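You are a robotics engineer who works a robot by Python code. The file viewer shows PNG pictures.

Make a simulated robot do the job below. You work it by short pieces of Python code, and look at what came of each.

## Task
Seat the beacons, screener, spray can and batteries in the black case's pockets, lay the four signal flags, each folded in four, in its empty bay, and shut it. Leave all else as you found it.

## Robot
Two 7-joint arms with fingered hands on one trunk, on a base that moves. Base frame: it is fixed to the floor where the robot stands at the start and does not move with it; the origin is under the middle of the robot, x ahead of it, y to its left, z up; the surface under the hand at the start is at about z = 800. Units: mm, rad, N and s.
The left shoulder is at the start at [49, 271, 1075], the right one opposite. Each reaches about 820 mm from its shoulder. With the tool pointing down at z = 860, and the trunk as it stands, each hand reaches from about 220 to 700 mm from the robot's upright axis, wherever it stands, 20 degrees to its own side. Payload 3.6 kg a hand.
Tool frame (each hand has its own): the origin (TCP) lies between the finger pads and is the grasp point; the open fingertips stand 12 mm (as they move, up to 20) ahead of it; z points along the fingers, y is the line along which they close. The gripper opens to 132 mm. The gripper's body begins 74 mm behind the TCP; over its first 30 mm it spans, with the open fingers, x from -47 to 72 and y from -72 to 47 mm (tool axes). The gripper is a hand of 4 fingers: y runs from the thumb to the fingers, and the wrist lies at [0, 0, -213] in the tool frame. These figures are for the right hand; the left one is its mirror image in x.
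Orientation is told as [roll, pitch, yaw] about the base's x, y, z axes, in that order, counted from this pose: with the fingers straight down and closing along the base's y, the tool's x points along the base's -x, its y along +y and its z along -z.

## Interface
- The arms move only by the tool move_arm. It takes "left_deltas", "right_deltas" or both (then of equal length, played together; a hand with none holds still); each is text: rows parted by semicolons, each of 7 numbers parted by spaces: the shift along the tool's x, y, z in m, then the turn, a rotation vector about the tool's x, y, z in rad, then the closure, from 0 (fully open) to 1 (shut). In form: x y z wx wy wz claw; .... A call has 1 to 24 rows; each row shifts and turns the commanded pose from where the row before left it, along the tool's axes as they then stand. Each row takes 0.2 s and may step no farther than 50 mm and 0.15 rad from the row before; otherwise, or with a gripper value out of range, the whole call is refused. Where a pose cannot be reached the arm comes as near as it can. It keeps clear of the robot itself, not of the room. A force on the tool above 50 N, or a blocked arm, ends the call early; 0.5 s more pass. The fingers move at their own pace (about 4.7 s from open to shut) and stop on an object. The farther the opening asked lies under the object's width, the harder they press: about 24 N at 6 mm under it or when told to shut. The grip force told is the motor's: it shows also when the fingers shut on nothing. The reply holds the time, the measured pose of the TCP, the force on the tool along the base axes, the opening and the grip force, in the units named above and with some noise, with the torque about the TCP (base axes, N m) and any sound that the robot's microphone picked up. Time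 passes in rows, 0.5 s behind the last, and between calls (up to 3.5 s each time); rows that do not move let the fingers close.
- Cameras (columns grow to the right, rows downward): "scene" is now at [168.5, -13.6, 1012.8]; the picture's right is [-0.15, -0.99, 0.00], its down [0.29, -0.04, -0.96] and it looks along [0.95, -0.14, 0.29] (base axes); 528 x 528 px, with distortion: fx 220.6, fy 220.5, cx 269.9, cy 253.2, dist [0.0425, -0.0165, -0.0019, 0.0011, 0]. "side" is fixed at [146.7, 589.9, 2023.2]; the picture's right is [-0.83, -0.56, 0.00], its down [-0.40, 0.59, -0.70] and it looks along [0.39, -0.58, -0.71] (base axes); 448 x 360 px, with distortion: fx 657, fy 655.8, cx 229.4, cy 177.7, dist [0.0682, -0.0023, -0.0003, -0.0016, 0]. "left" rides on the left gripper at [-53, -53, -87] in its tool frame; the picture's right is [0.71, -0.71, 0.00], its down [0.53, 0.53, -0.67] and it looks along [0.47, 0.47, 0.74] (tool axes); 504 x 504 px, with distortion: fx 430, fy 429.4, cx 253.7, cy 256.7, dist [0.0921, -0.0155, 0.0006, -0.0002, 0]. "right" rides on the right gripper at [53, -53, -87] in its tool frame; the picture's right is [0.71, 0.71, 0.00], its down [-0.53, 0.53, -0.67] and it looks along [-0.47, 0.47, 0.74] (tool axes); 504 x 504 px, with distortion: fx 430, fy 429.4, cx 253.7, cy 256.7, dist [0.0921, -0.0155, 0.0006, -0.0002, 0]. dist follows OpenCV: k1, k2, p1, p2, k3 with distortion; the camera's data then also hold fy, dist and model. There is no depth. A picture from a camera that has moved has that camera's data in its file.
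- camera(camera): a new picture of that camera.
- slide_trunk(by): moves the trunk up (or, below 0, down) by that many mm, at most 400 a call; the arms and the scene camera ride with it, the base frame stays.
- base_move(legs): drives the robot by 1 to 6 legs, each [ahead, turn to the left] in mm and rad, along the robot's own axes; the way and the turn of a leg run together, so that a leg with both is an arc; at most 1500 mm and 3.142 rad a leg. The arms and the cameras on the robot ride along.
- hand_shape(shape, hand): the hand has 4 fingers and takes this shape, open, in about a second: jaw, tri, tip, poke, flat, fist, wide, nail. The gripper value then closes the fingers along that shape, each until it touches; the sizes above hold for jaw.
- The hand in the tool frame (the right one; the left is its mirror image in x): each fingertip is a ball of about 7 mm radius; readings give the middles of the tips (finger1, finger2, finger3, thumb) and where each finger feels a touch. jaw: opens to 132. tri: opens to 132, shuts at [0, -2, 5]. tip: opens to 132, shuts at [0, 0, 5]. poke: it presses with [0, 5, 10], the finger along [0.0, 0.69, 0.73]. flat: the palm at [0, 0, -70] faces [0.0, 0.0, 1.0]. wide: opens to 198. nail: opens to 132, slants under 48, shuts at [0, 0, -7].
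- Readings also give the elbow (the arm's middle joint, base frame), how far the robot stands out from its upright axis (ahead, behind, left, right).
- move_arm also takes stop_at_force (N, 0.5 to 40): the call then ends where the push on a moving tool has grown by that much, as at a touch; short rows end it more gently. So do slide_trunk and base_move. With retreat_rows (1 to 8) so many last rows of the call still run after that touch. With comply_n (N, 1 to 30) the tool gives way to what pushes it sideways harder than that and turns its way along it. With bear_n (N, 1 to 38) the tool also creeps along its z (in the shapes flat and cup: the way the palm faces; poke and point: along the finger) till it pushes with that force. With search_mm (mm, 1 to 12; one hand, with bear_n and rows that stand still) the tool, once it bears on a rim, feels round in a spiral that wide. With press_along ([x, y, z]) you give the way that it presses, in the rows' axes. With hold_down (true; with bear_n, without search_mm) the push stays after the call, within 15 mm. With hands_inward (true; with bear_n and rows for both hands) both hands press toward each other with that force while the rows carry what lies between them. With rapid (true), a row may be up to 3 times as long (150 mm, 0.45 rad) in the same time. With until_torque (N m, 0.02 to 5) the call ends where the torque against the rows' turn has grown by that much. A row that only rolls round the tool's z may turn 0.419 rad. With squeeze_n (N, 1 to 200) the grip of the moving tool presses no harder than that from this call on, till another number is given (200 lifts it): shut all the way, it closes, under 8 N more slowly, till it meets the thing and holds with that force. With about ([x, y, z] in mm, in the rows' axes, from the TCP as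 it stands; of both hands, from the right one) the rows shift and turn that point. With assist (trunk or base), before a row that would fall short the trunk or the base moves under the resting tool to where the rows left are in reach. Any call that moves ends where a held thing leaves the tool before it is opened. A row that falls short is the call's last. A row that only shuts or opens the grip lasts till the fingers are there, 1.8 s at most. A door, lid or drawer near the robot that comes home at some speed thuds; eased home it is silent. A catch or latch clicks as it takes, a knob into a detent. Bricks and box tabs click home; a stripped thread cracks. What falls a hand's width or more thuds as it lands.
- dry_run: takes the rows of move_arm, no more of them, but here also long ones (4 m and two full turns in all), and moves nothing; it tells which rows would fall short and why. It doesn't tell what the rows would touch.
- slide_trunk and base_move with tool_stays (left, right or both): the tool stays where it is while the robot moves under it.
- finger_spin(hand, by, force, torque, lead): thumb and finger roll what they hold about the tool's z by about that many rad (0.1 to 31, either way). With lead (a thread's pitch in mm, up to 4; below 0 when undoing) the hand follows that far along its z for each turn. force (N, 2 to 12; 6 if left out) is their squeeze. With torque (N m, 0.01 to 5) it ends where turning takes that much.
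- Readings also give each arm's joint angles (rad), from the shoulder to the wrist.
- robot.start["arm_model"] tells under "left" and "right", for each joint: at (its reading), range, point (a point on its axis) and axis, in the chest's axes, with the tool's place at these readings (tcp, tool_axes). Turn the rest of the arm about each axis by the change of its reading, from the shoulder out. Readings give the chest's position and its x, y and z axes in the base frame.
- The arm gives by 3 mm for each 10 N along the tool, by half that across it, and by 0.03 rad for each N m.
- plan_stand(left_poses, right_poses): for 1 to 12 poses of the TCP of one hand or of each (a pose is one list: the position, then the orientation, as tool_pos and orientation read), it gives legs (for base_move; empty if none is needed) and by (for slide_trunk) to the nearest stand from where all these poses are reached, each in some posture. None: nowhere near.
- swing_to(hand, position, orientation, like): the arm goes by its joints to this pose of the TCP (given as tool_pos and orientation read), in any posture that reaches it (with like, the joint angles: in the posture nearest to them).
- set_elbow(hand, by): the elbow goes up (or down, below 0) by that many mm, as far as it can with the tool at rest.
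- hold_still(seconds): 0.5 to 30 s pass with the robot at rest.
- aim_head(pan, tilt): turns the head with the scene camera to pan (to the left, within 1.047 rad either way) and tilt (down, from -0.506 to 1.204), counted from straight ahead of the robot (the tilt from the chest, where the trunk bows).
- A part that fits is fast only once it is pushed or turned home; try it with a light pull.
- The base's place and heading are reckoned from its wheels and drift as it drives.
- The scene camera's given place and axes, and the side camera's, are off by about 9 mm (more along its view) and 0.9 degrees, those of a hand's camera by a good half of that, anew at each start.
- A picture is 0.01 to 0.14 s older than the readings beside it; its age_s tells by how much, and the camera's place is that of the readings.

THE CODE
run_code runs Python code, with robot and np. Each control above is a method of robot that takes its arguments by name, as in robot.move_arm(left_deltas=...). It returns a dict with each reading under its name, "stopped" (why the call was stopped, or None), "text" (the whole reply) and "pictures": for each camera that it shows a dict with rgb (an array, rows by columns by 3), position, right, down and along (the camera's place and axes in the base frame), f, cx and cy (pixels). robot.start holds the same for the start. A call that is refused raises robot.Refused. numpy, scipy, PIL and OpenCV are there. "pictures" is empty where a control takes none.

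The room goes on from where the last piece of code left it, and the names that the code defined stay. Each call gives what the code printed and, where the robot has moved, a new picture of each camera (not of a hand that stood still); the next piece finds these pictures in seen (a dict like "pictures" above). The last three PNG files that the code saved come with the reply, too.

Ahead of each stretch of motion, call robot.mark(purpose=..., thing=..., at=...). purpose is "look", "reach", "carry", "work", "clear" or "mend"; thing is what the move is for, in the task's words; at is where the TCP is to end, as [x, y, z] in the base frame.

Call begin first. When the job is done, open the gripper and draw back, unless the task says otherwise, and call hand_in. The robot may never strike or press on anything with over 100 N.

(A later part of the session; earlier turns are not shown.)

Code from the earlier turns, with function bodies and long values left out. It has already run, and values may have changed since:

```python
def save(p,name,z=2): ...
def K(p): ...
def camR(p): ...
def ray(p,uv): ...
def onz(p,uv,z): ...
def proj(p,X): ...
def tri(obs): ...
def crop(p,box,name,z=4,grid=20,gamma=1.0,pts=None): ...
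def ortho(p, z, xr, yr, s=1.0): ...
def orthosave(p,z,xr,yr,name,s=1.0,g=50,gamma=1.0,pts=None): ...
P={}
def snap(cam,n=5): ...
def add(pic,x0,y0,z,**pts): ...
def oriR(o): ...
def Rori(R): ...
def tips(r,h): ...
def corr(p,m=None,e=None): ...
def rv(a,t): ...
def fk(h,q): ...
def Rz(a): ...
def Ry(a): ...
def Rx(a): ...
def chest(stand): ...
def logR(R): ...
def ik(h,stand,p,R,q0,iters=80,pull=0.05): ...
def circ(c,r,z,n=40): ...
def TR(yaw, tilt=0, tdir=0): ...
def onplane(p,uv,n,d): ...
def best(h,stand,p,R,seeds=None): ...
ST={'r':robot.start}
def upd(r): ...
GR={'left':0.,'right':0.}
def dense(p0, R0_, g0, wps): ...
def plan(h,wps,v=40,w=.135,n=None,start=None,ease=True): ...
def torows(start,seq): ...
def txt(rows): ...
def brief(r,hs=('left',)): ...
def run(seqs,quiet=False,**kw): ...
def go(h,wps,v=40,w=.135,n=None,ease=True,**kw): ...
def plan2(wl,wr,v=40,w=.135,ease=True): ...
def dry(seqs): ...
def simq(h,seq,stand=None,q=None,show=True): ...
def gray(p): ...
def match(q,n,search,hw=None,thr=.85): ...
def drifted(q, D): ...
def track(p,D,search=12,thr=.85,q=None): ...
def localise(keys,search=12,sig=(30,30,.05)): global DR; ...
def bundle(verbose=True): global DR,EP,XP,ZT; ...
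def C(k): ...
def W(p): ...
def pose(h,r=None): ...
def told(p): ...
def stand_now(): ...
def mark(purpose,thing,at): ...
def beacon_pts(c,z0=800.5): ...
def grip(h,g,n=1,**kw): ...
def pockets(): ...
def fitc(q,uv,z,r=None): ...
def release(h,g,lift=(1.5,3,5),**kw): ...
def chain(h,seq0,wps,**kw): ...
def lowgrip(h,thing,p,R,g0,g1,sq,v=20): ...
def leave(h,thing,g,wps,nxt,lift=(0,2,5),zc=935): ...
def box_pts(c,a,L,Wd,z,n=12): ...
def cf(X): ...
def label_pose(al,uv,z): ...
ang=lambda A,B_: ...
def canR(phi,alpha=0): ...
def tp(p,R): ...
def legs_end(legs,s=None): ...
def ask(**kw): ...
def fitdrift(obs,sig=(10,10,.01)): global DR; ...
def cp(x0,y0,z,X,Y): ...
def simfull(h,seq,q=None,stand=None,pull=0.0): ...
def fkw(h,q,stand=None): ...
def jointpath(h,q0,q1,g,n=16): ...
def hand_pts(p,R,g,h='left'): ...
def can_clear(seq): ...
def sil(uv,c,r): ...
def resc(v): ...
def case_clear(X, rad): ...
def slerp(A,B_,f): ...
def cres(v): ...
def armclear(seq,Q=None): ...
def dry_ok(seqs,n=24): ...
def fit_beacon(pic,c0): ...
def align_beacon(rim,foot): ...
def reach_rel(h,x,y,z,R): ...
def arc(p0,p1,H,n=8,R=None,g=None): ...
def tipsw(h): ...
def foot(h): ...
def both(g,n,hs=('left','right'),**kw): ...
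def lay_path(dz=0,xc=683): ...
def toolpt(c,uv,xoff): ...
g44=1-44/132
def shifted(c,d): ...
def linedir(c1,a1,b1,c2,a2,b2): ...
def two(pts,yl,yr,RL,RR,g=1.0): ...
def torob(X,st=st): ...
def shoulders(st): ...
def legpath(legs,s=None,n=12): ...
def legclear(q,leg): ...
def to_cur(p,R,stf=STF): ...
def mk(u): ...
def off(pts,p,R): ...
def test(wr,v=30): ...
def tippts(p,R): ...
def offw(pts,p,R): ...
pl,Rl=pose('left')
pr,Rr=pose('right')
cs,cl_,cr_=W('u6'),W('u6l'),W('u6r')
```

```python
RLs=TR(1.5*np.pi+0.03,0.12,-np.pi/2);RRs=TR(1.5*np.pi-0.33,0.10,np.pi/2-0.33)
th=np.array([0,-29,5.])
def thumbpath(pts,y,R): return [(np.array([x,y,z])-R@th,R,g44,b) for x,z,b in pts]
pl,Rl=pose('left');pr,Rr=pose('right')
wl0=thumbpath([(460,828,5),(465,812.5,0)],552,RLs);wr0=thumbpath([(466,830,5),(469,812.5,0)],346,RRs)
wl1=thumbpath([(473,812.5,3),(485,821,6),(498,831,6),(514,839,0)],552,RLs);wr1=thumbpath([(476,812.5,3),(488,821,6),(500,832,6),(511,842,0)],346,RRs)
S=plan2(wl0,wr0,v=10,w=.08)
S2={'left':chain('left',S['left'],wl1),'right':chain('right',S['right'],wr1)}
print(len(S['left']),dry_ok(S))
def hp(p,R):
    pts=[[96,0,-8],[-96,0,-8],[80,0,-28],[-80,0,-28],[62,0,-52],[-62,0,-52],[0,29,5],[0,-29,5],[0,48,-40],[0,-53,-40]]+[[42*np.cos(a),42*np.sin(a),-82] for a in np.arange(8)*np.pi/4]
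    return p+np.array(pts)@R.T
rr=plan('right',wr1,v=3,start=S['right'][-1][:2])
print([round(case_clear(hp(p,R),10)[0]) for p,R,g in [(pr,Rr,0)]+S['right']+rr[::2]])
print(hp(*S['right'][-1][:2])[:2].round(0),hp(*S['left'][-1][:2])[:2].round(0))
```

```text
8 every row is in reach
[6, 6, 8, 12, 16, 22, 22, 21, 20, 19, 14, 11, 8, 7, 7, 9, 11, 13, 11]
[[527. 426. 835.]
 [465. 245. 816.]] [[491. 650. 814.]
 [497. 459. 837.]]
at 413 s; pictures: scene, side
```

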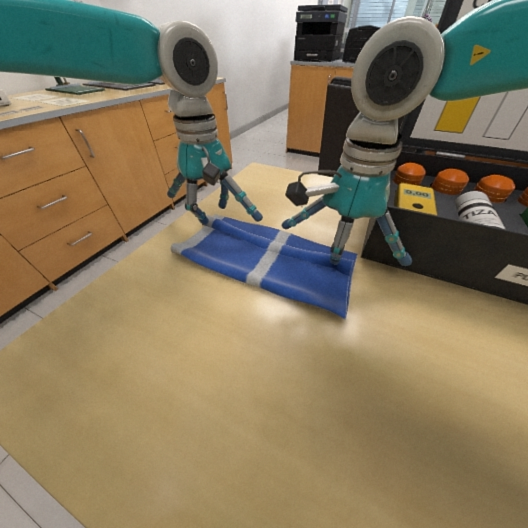

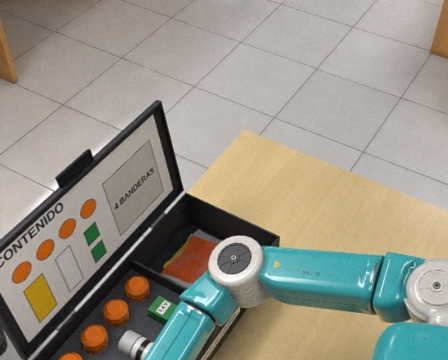

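```python
print(wl0); print(wr0); print(wl1); print(wr1)
for h in ('left','right'): print(h, pose(h), GR[h])
P['a']=snap('scene'); P['l']=snap('left'); P['r']=snap('right'); P['s']=snap('side')
save(P['a'],'a.png',2); save(P['l'],'l.png',2); save(P['r'],'r.png',2)
```

```text
[(array([488.987, 553.462, 832.86 ]), array([[-0.03 ,  1.   ,  0.   ],
       [ 0.992,  0.03 , -0.12 ],
       [-0.12 , -0.004, -0.993]]), 0.6666666666666667, 5), (array([493.987, 553.462, 817.36 ]), array([[-0.03 ,  1.   ,  0.   ],
       [ 0.992,  0.03 , -0.12 ],
       [-0.12 , -0.004, -0.993]]), 0.6666666666666667, 0)]
[(array([493.273, 336.131, 834.975]), array([[ 0.322,  0.946,  0.032],
       [ 0.941, -0.324,  0.094],
       [ 0.1  , -0.   , -0.995]]), 0.6666666666666667, 5), (array([496.273, 336.131, 817.475]), array([[ 0.322,  0.946,  0.032],
       [ 0.941, -0.324,  0.094],
       [ 0.1  , -0.   , -0.995]]), 0.6666666666666667, 0)]
[(array([501.987, 553.462, 817.36 ]), array([[-0.03 ,  1.   ,  0.   ],
       [ 0.992,  0.03 , -0.12 ],
       [-0.12 , -0.004, -0.993]]), 0.6666666666666667, 3), (array([513.987, 553.462, 825.86 ]), array([[-0.03 ,  1.   ,  0.   ],
       [ 0.992,  0.03 , -0.12 ],
       [-0.12 , -0.004, -0.993]]), 0.6666666666666667, 6), (array([526.987, 553.462, 835.86 ]), array([[-0.03 ,  1.   ,  0.   ],
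       [ 0.992,  0.03 , -0.12 ],
       [-0.12 , -0.004, -0.993]]), 0.6666666666666667, 6), (array([542.987, 553.462, 843.86 ]), array([[-0.03 ,  1.   ,  0.   ],
       [ 0.992,  0.03 , -0.12 ],
       [-0.12 , -0.004, -0.993]]), 0.6666666666666667, 0)]
[(array([503.273, 336.131, 817.475]), array([[ 0.322,  0.946,  0.032],
       [ 0.941, -0.324,  0.094],
       [ 0.1  , -0.   , -0.995]]), 0.6666666666666667, 3), (array([515.273, 336.131, 825.975]), array([[ 0.322,  0.946,  0.032],
       [ 0.941, -0.324,  0.094],
       [ 0.1  , -0.   , -0.995]]), 0.6666666666666667, 6), (array([527.273, 336.131, 836.975]), array([[ 0.322,  0.946,  0.032],
       [ 0.941, -0.324,  0.094],
       [ 0.1  , -0.   , -0.995]]), 0.6666666666666667, 6), (array([538.273, 336.131, 846.975]), array([[ 0.322,  0.946,  0.032],
       [ 0.941, -0.324,  0.094],
       [ 0.1  , -0.   , -0.995]]), 0.6666666666666667, 0)]
left (array([491.528, 556.375, 836.4  ]), array([[-0.048,  0.999, -0.004],
       [ 0.999,  0.048, -0.   ],
       [-0.   , -0.004, -1.   ]])) 0.6666666666666667
right (array([505.602, 310.841, 837.5  ]), array([[-0.019,  1.   ,  0.009],
       [ 1.   ,  0.019,  0.   ],
       [ 0.   ,  0.009, -1.   ]])) 0.6666666666666667
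at 413 s; pictures: a.png, l.png, r.png
```

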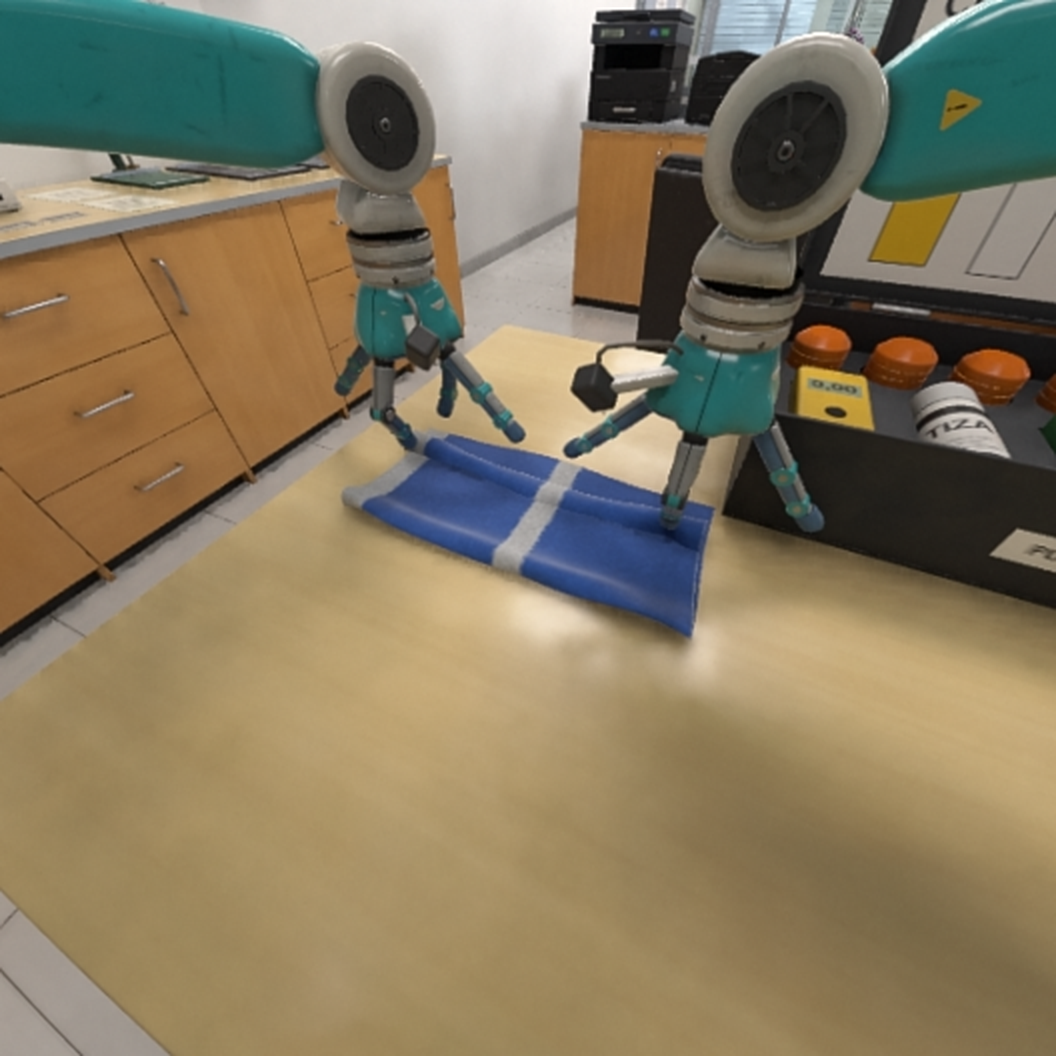

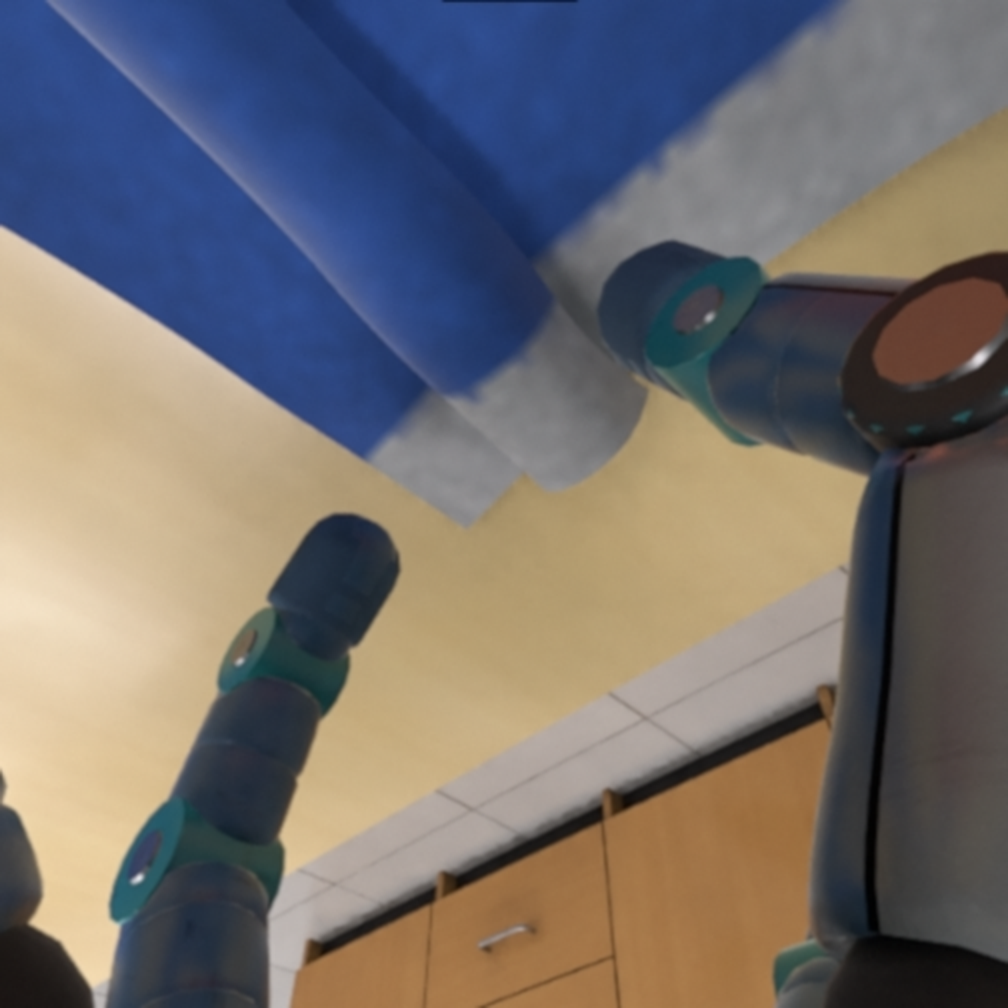

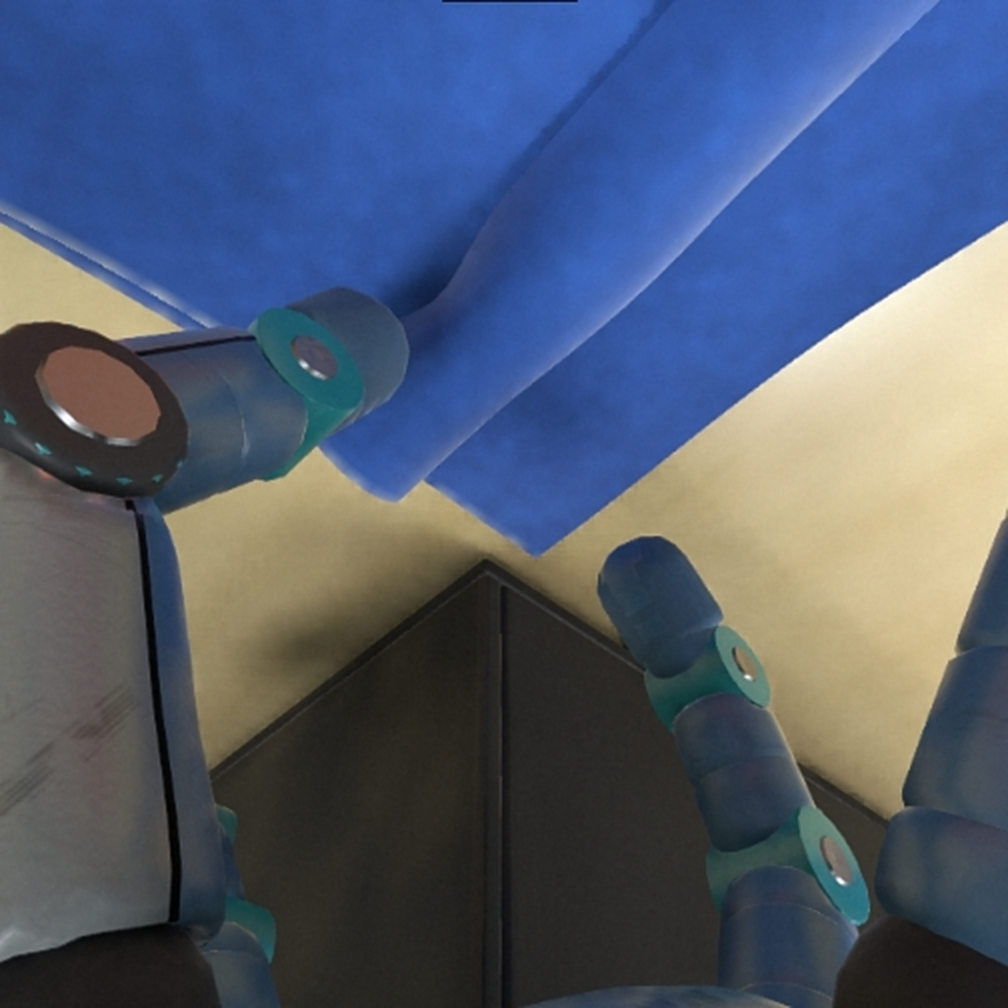

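```python
S=plan2(wl0,wr0,v=8,w=.1)
print(len(S['left']),dry_ok(S))
for (pl,Rl,_),(pr,Rr,_) in zip(S['left'],S['right']):
    A=hp(pl,Rl);B=hp(pr,Rr)
    print(pl.round(),pr.round(),np.min(np.linalg.norm(A[:,None]-B[None],axis=2)).round(),np.round(case_clear(B,9),1),A[:,2].min().round(1),B[:,2].min().round(1))
mark('mend','blue signal flag',wr1[-1][0])
r=run(S,stop_at_force=6)
print(tipsw('left'),tipsw('right'))
```

```text
8 every row is in reach
[491. 556. 836.] [504. 314. 837.] 51.0 [  7.5 218.8] 830.5 831.9
[490. 555. 834.] [501. 320. 837.] 48.0 [ 10.2 222.1] 829.2 831.3
[489. 554. 832.] [498. 326. 836.] 46.0 [ 14.7 225.8] 827.1 830.8
[490. 553. 829.] [495. 332. 835.] 45.0 [ 20.5 230. ] 823.5 830.3
[492. 553. 825.] [494. 336. 832.] 45.0 [ 23.6 231.7] 819.9 826.8
[493. 553. 821.] [495. 336. 825.] 45.0 [ 22.4 229.4] 816.3 820.0
[494. 553. 819.] [496. 336. 820.] 45.0 [ 21.6 227.7] 813.6 814.9
[494. 553. 817.] [496. 336. 817.] 45.0 [ 21.3 226.8] 812.3 812.5
left pos [500.5, 548.3, 817.0] ori [-0.004, -0.114, -1.555] F [0.5, -0.4, -0.3] w 43.4 gf 0.0 q [1.031, 0.599, -1.131, 1.229, 1.306, -1.347, 0.471]
right pos [498.6, 331.5, 817.2] ori [-0.007, 0.1, -1.91] F [0.1, -0.1, -0.3] w 44.8 gf 0.1 q [1.223, 0.361, -1.445, 1.396, -1.897, 1.218, -1.178]
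   left joints allow a turn about the tool's z of : [3.491, -2.618]
   right joints allow a turn about the tool's z of : [4.712, -1.745]
   stops so far : 1
[[496.849 459.162 837.436]
 [522.349 553.591 811.401]
 [491.688 650.113 816.167]
 [465.071 552.173 812.71 ]] [[524.924 425.857 835.205]
 [522.194 328.111 812.257]
 [465.832 247.923 813.673]
 [468.23  346.136 813.24 ]]
at 415 s; pictures: scene, right, left, side
```

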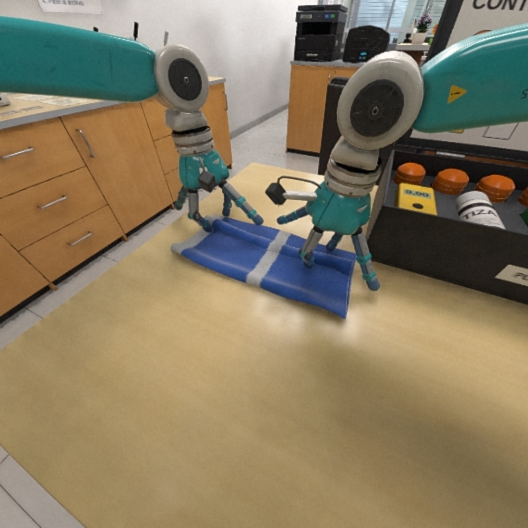

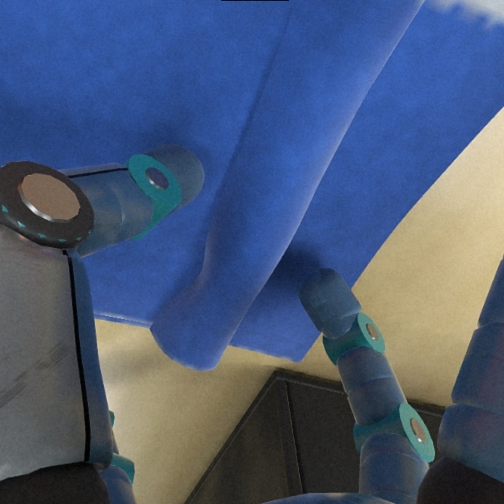

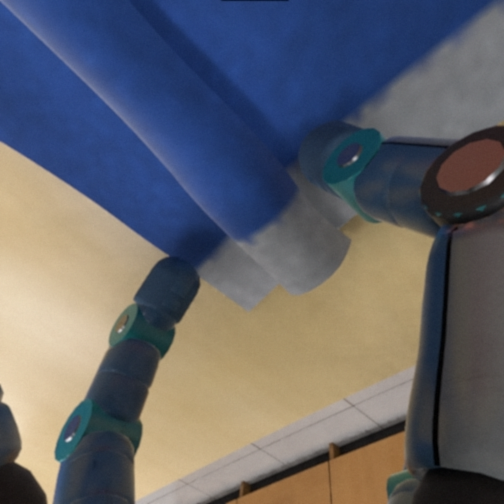

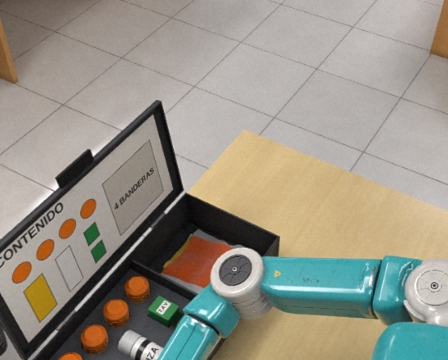

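```python
S=plan2(wl1,wr1,v=5,w=.1)
print(len(S['left']),dry_ok(S))
for (pl,Rl,_),(pr,Rr,_) in zip(S['left'],S['right']):
    A=hp(pl,Rl);B=hp(pr,Rr)
    print(pl.round(),pr.round(),np.min(np.linalg.norm(A[:,None]-B[None],axis=2)).round(),np.round(case_clear(B,9),1))
mark('mend','blue signal flag',wr1[-1][0])
r=run(S,stop_at_force=5)
print(tipsw('left'),tipsw('right'))
```

```text
13 every row is in reach
[497. 553. 817.] [498. 336. 817.] 44.0 [ 19.8 225.2]
[502. 553. 818.] [502. 336. 818.] 44.0 [ 16.4 220.9]
[506. 553. 820.] [506. 336. 820.] 44.0 [ 13.5 217.2]
[510. 553. 823.] [510. 336. 822.] 44.0 [ 11.2 213.9]
[514. 553. 826.] [514. 336. 825.] 44.0 [  9.3 210.7]
[518. 553. 829.] [517. 336. 828.] 43.0 [  8.2 207.7]
[521. 553. 832.] [521. 336. 831.] 43.0 [  8.1 204.9]
[525. 553. 834.] [524. 336. 834.] 43.0 [  8.9 202. ]
[530. 553. 837.] [528. 336. 837.] 42.0 [ 10.1 199.2]
[534. 553. 839.] [531. 336. 840.] 42.0 [ 11.8 196.4]
[538. 553. 841.] [535. 336. 844.] 41.0 [ 13.7 193.5]
[541. 553. 843.] [537. 336. 846.] 41.0 [ 13.1 191.4]
[543. 553. 844.] [538. 336. 847.] 41.0 [ 11.9 190.4]
left pos [549.0, 547.8, 844.2] ori [-0.002, -0.122, -1.555] F [0.3, -0.3, -0.5] w 43.4 gf 0.3 q [1.143, 0.476, -1.096, 0.951, 1.351, -1.386, 0.333]
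right pos [542.4, 330.2, 847.8] ori [0.005, 0.098, -1.918] F [0.2, -0.2, 0.0] w 44.8 gf 0.1 q [1.281, 0.382, -1.401, 1.299, -1.819, 1.251, -1.295]
   left joints allow a turn about the tool's z of : [3.316, -2.618]
   right joints allow a turn about the tool's z of : [4.712, -1.745]
   stops so far : 1
[[545.327 459.475 865.387]
 [570.863 553.7   838.661]
 [540.17  650.25  842.592]
 [513.583 552.278 839.854]] [[569.367 424.968 865.61 ]
 [565.981 327.119 843.193]
 [508.87  247.46  844.465]
 [512.178 345.643 843.497]]
at 418 s; pictures: scene, right, left, side
```

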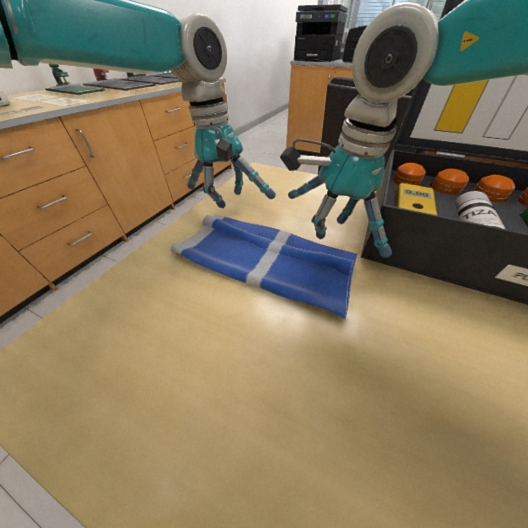

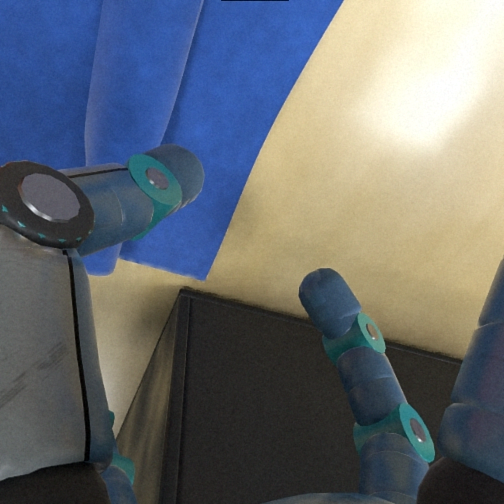

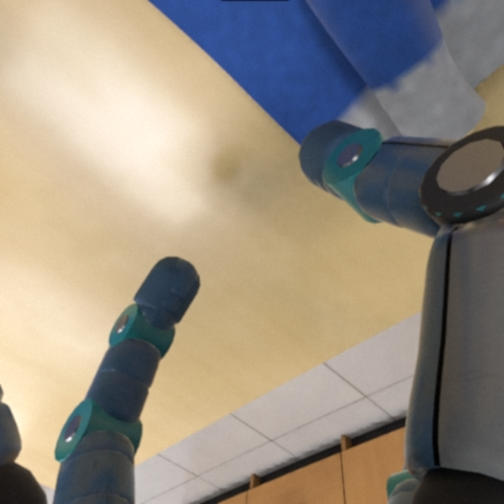

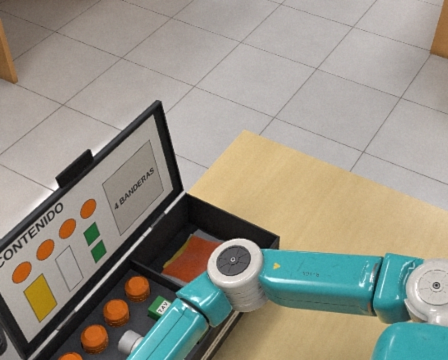

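```python
P['a2']=snap('scene',4); P['l2']=snap('left',3); P['r2']=snap('right',3)
crop(P['a2'],(160,195,380,335),'a.png',5,gamma=.7); save(P['l2'],'l.png',2); save(P['r2'],'r.png',2)
```

```text
at 418 s; pictures: a.png, l.png, r.png
```

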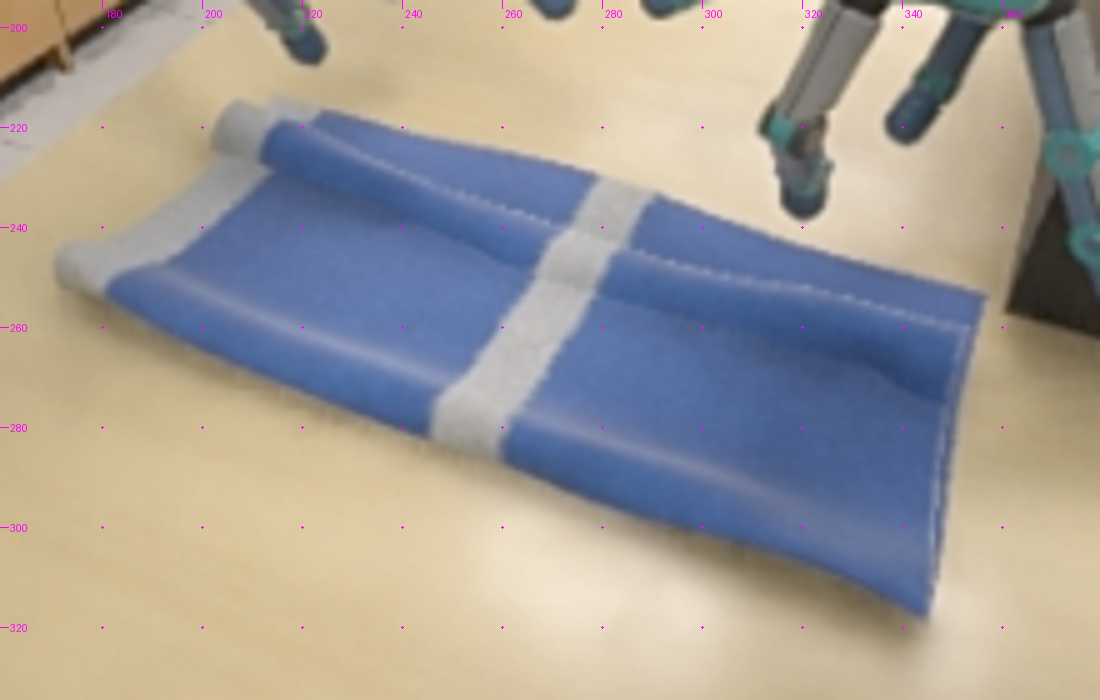

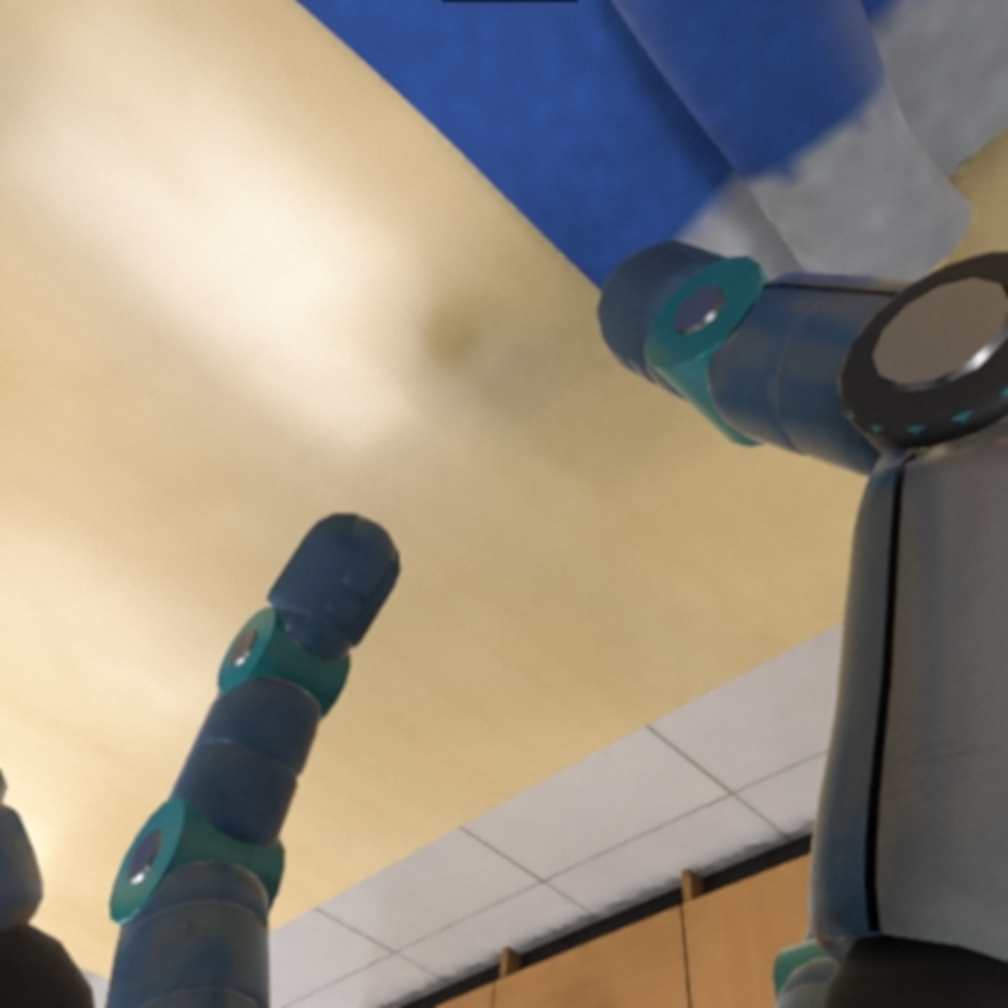

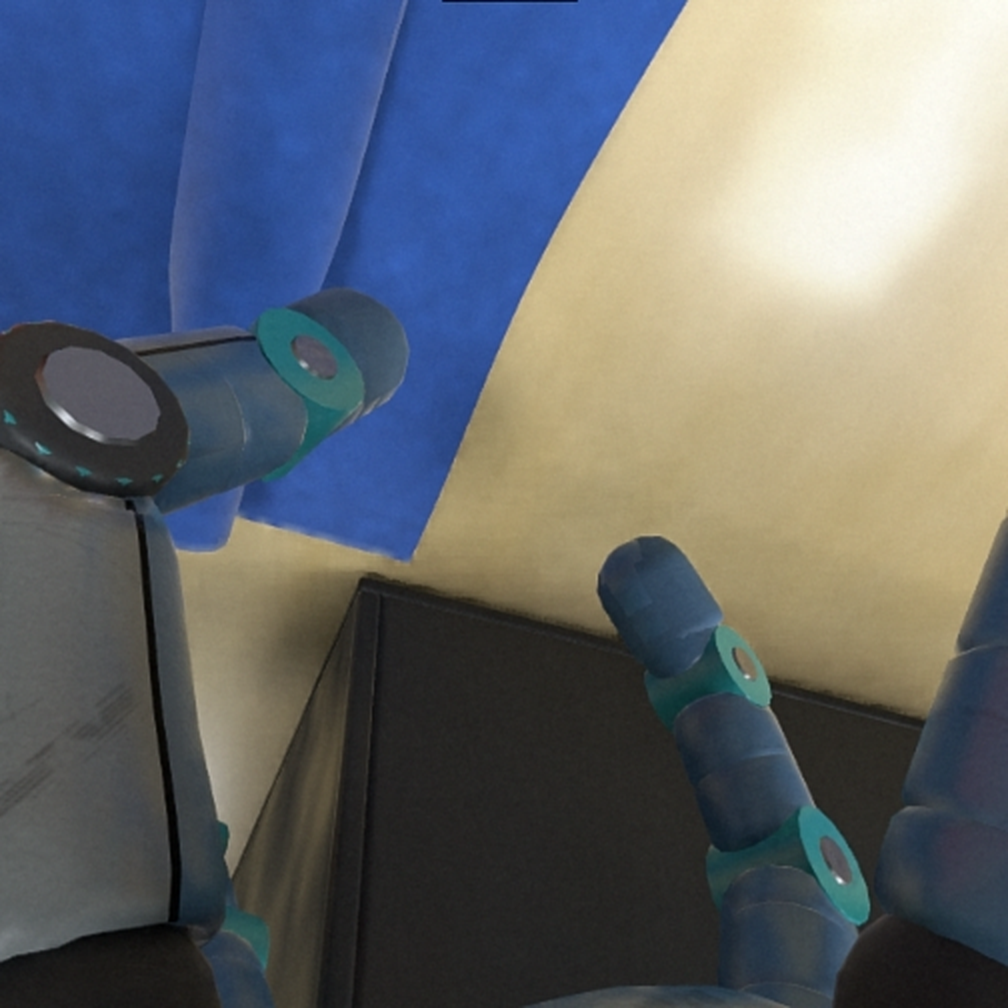

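```python
C=W('a2')
for uv in [(171,250),(181,253),(200,264),(220,273),(246,282),(260,287),(290,298),(320,306),(335,312),(345,318)]:
    print(uv,onz(C,uv,800.5).round(1))
for uv in [(213,213),(223,216.5),(279,230),(290,233),(320,245),(357,253.5)]:
    print('far',uv,onz(C,uv,802).round(1))
orthosave(C,806,(340,600),(240,640),'o.png',2.5,50)
```

```text
(171, 250) [397.4 580.4 800.5]
(181, 253) [399.8 559.3 800.5]
(200, 264) [394.3 512.2 800.5]
(220, 273) [393.5 470.3 800.5]
(246, 282) [397.2 423.  800.5]
(260, 287) [398.9 398.7 800.5]
(290, 298) [401.8 349.6 800.5]
(320, 306) [409.3 306.2 800.5]
(335, 312) [409.7 284.6 800.5]
(345, 318) [406.9 270.1 800.5]
far (213, 213) [527.5 587.7 802. ]
far (223, 216.5) [526.9 560.7 802. ]
far (279, 230) [541.2 434.2 802. ]
far (290, 233) [542.7 410.8 802. ]
far (320, 245) [535.8 347.1 802. ]
far (357, 253.5) [544.4 281.7 802. ]
at 418 s; pictures: o.png
```

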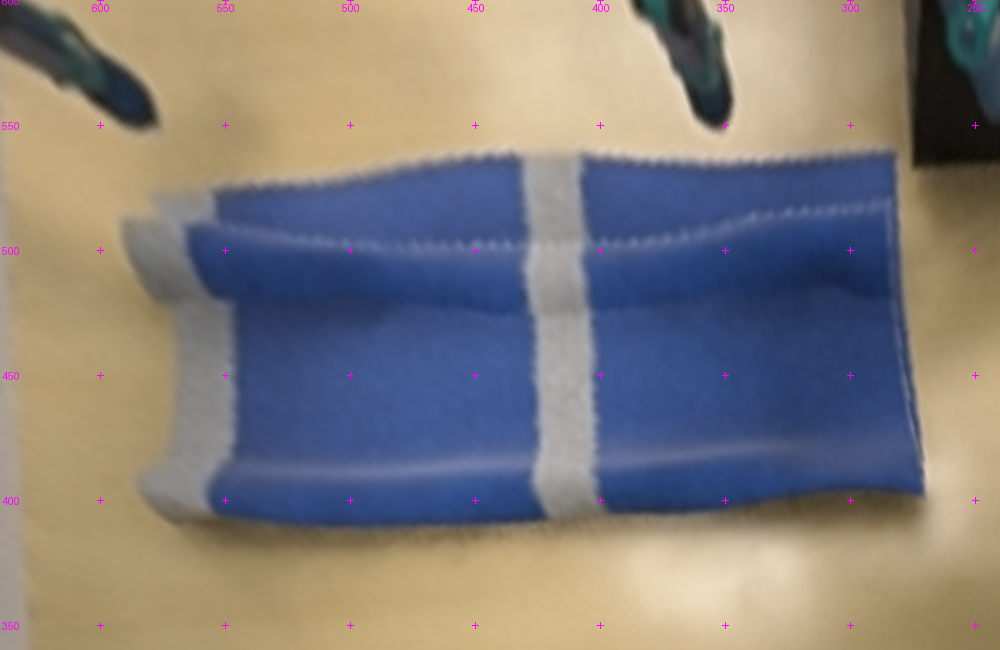

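```python
RB=TR(1.5*np.pi+0.04,0,0)
g36=1-36/132
PL=np.array([408,545,0.]);PR=np.array([418,305,0.])
wl=[(PL+[35,2,846],RB,g36,20),(PL+[0,0,838],RB,g36,6),(PL+[0,0,821],RB,g36,0)]
wr=[(PR+[45,12,848],RB,g36,20),(PR+[0,0,838],RB,g36,6),(PR+[0,0,821],RB,g36,0)]
S=plan2(wl,wr,v=25,w=.1)
print(len(S['left']),dry_ok(S))
for (pl,Rl,_),(pr,Rr,_) in zip(S['left'],S['right']):
    A=hp(pl,Rl);B=hp(pr,Rr)
    print(pl.round(),pr.round(),np.min(np.linalg.norm(A[:,None]-B[None],axis=2)).round(),np.round(case_clear(B,9),1))
# whole follow-up
def fol(P0): 
    return [(P0+[0,0,812],RB,1,0),(P0+[15,0,865],RB,1,20),(P0+[60,-10,935],RB,1,20),(P0+[80,-20,962],RB,1,0),(P0+[66,-20,938],RB,1,20),(P0+[12,-20,888],RB,1,20),(P0+[-32,-20,848],RB,1,15),(P0+[-56,-20,826],RB,1,0)]
S2={'left':chain('left',S['left'],fol(PL),n=16),'right':chain('right',S['right'],fol(PR),n=16)}
print(dry_ok(S2))
for h in S2:
    Q,E,PT=simfull(h,S2[h]);print(h,np.max(E,axis=0),Q[-1].round(2),PT[-1,3].round())
```

```text
8 every row is in reach
[530. 553. 844.] [529. 333. 848.] 40.0 [ 17.1 199.2]
[508. 551. 845.] [510. 329. 848.] 38.0 [ 18.2 216.2]
[485. 550. 845.] [492. 324. 848.] 37.0 [ 24.7 233.6]
[462. 548. 846.] [473. 319. 848.] 38.0 [ 35.8 251.8]
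[440. 547. 845.] [450. 314. 845.] 42.0 [ 47.9 273.3]
[417. 546. 840.] [428. 308. 840.] 46.0 [ 61.9 294.1]
[408. 545. 829.] [418. 305. 829.] 48.0 [ 69.6 302.1]
[408. 545. 821.] [418. 305. 821.] 48.0 [ 69.6 300.6]
every row is in reach
left 0.00015069402864179466 [ 0.89  0.86 -1.21  1.97  1.09 -1.45  0.98] [ 162.  738. 1087.]
right 5.123839217711646e-05 [ 1.24  0.39 -1.56  1.88 -1.98  1.36 -1.06] [ 484.   32. 1110.]
at 418 s; pictures: scene, side
```

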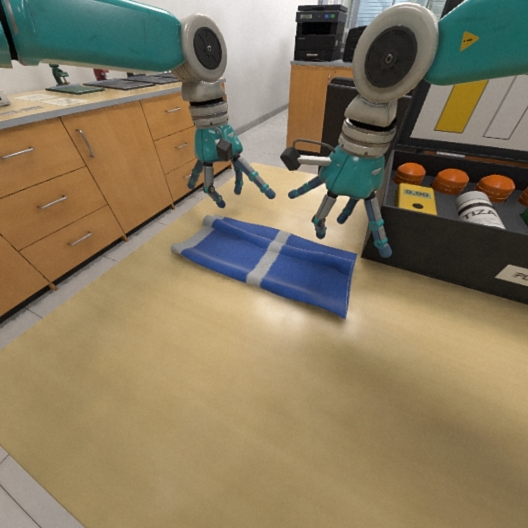

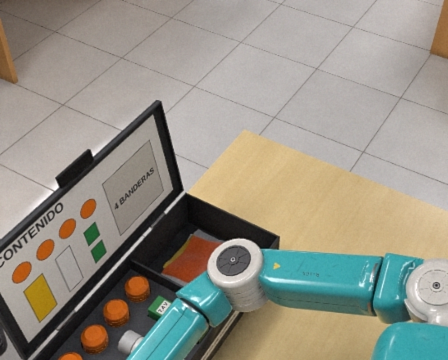

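```python
mark('mend','blue signal flag',PR+[0,0,815])
r=run(S)
print(tipsw('left'),tipsw('right'))
```

```text
left pos [414.2, 540.4, 820.5] ori [-0.002, -0.006, -1.539] F [0.4, -0.4, -0.5] w 33.9 gf 0.1 q [0.96, 0.78, -1.21, 1.707, 1.175, -1.405, 0.813]
right pos [420.6, 301.3, 820.7] ori [-0.005, 0.0, -1.543] F [-0.4, -0.3, -0.2] w 36.4 gf 0.1 q [1.239, 0.382, -1.517, 1.662, -1.906, 1.323, -1.29]
   left joints allow a turn about the tool's z of : [3.84, -2.793]
   right joints allow a turn about the tool's z of : [4.887, -1.745]
   stops so far : 1
[[411.883 453.573 825.645]
 [432.844 545.352 815.35 ]
 [403.976 639.928 828.724]
 [382.785 543.289 814.849]] [[413.644 396.382 826.201]
 [442.232 305.981 815.577]
 [421.51  214.752 824.399]
 [391.635 304.9   815.83 ]]
at 421 s; pictures: scene, right, left, side
```

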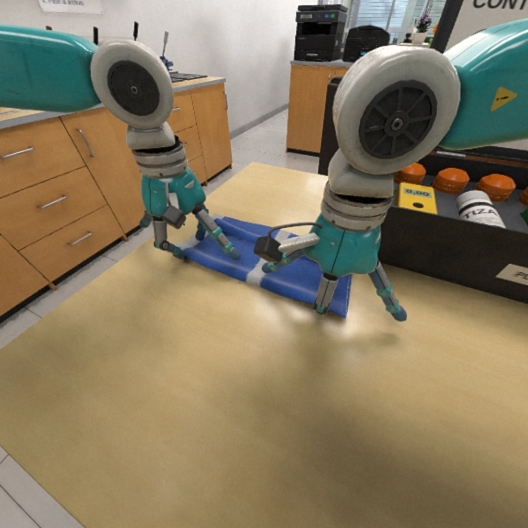

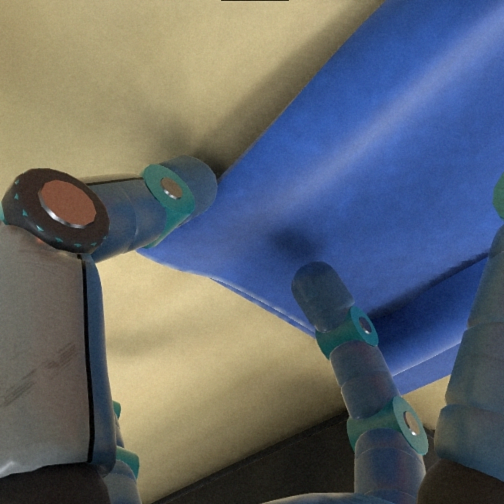

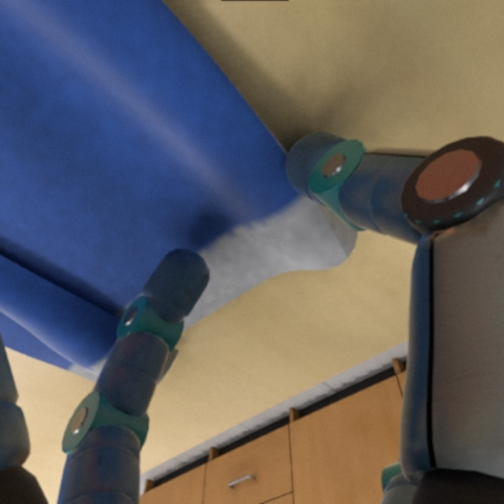

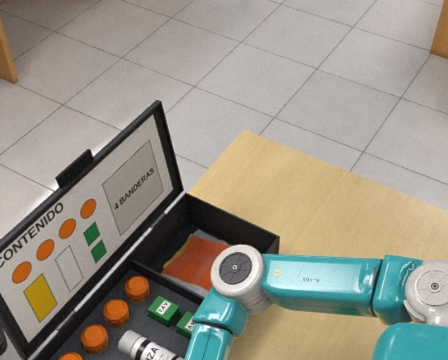

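```python
mark('mend','blue signal flag',PR+[0,0,811])
both(g36,4,bear_n=5)
both(1.0,3,bear_n=5)
pl,Rl=pose('left');pr,Rr=pose('right')
wl=[(PL+[3,0,830],RB,1,8),(PL+[15,0,865],RB,1,0)];wr=[(PR+[3,0,830],RB,1,8),(PR+[15,0,865],RB,1,0)]
mark('mend','blue signal flag',PR+[15,0,865])
r=run(plan2(wl,wr,v=18))
```

```text
left pos [414.2, 540.6, 812.1] ori [0.0, -0.004, -1.539] F [0.5, -0.2, 0.4] w 33.9 gf 0.0 q [0.949, 0.771, -1.216, 1.691, 1.161, -1.391, 0.806]
right pos [421.5, 300.8, 813.0] ori [-0.004, 0.0, -1.544] F [0.0, 0.1, -0.1] w 36.4 gf 0.0 q [1.227, 0.375, -1.525, 1.644, -1.918, 1.311, -1.299]
   left_mean force : [0.43, -0.23, -0.24]
   right_mean force : [-0.18, 0.07, -0.06]
   left joints allow a turn about the tool's z of : [3.84, -2.793]
   right joints allow a turn about the tool's z of : [4.887, -1.745]
   stops so far : 1
[[[-96.7, -0.3, -8.3], [1.0, 24.4, 5.6], [95.8, 0.3, -8.8], [0.3, -25.2, 5.7]], [[92.9, 0.4, -7.0], [-0.2, 24.7, 5.0], [-90.5, 0.2, -3.7], [0.8, -25.9, 5.0]]]
left pos [414.4, 540.1, 810.3] ori [0.004, -0.005, -1.54] F [0.6, -1.1, 6.6] w 3.5 gf 24.2 q [0.946, 0.768, -1.216, 1.688, 1.155, -1.386, 0.805]
right pos [421.3, 302.1, 813.5] ori [0.0, 0.004, -1.543] F [1.1, 0.7, 5.6] w 3.8 gf 24.1 q [1.229, 0.374, -1.525, 1.644, -1.922, 1.311, -1.295]
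   left_mean force : [0.71, -1.47, 5.14]
   right_mean force : [0.93, 0.8, 5.54]
   left joints allow a turn about the tool's z of : [3.84, -3.142]
   right joints allow a turn about the tool's z of : [4.887, -1.745]
   stops so far : 1
[[[-76.1, 0.5, 3.7], [0.0, 9.4, 3.9], [80.0, 0.0, 1.6], [-0.2, -2.7, 4.0]], [[84.1, -0.2, -0.1], [0.0, 11.7, 4.9], [-80.1, -0.1, 1.5], [0.1, -3.1, 3.8]]]
left pos [429.1, 541.6, 862.6] ori [-0.003, 0.002, -1.548] F [0.5, -2.4, -0.7] w 3.5 gf 24.4 q [1.028, 0.789, -1.162, 1.712, 1.241, -1.484, 0.799]
right pos [435.9, 300.7, 863.8] ori [-0.004, 0.002, -1.545] F [-0.5, 2.1, -0.1] w 3.1 gf 23.8 q [1.306, 0.433, -1.461, 1.702, -1.826, 1.374, -1.312]
   left joints allow a turn about the tool's z of : [3.84, -2.443]
   right joints allow a turn about the tool's z of : [4.712, -1.745]
   stops so far : 1
at 427 s; pictures: scene, right, left, side
```

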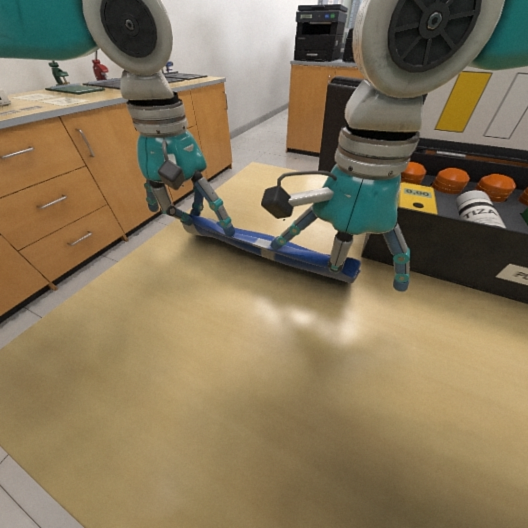

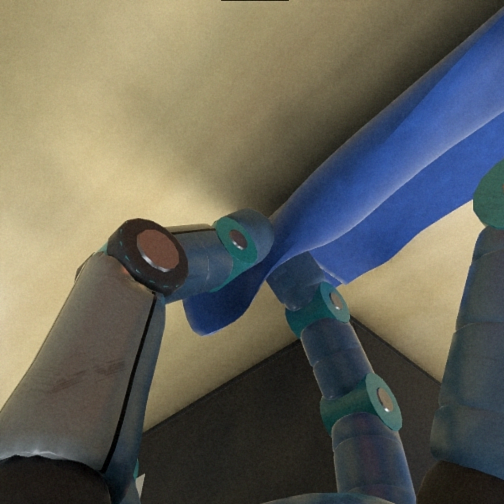

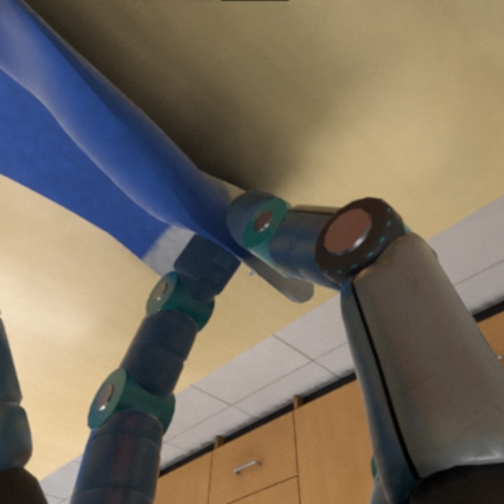

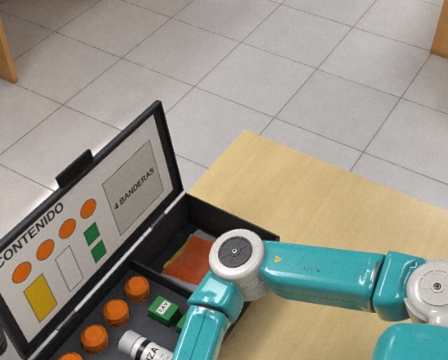

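```python
PL=PL+[0,-2,0];PR=PR+[0,2,0]
wl=[(PL+[55,-10,930],RB,1,25),(PL+[76,-20,960],RB,1,0)];wr=[(PR+[55,-10,930],RB,1,25),(PR+[76,-20,960],RB,1,0)]
mark('mend','blue signal flag',PR+[76,-20,960])
r=run(plan2(wl,wr,v=22))
P['a3']=snap('scene',4);crop(P['a3'],(150,110,410,330),'a.png',4,gamma=.7)
```

```text
left pos [490.0, 517.9, 959.0] ori [-0.003, 0.004, -1.546] F [0.3, -0.5, -0.8] w 3.5 gf 23.7 q [1.243, 0.677, -1.079, 1.524, 1.375, -1.646, 0.754]
right pos [496.6, 282.0, 960.1] ori [0.007, -0.005, -1.545] F [0.1, 0.3, -0.3] w 3.1 gf 23.9 q [1.44, 0.583, -1.335, 1.689, -1.641, 1.489, -1.468]
   left joints allow a turn about the tool's z of : [3.665, -2.269]
   right joints allow a turn about the tool's z of : [4.538, -1.396]
   stops so far : 1
at 429 s; pictures: scene, right, left, side, a.png
```

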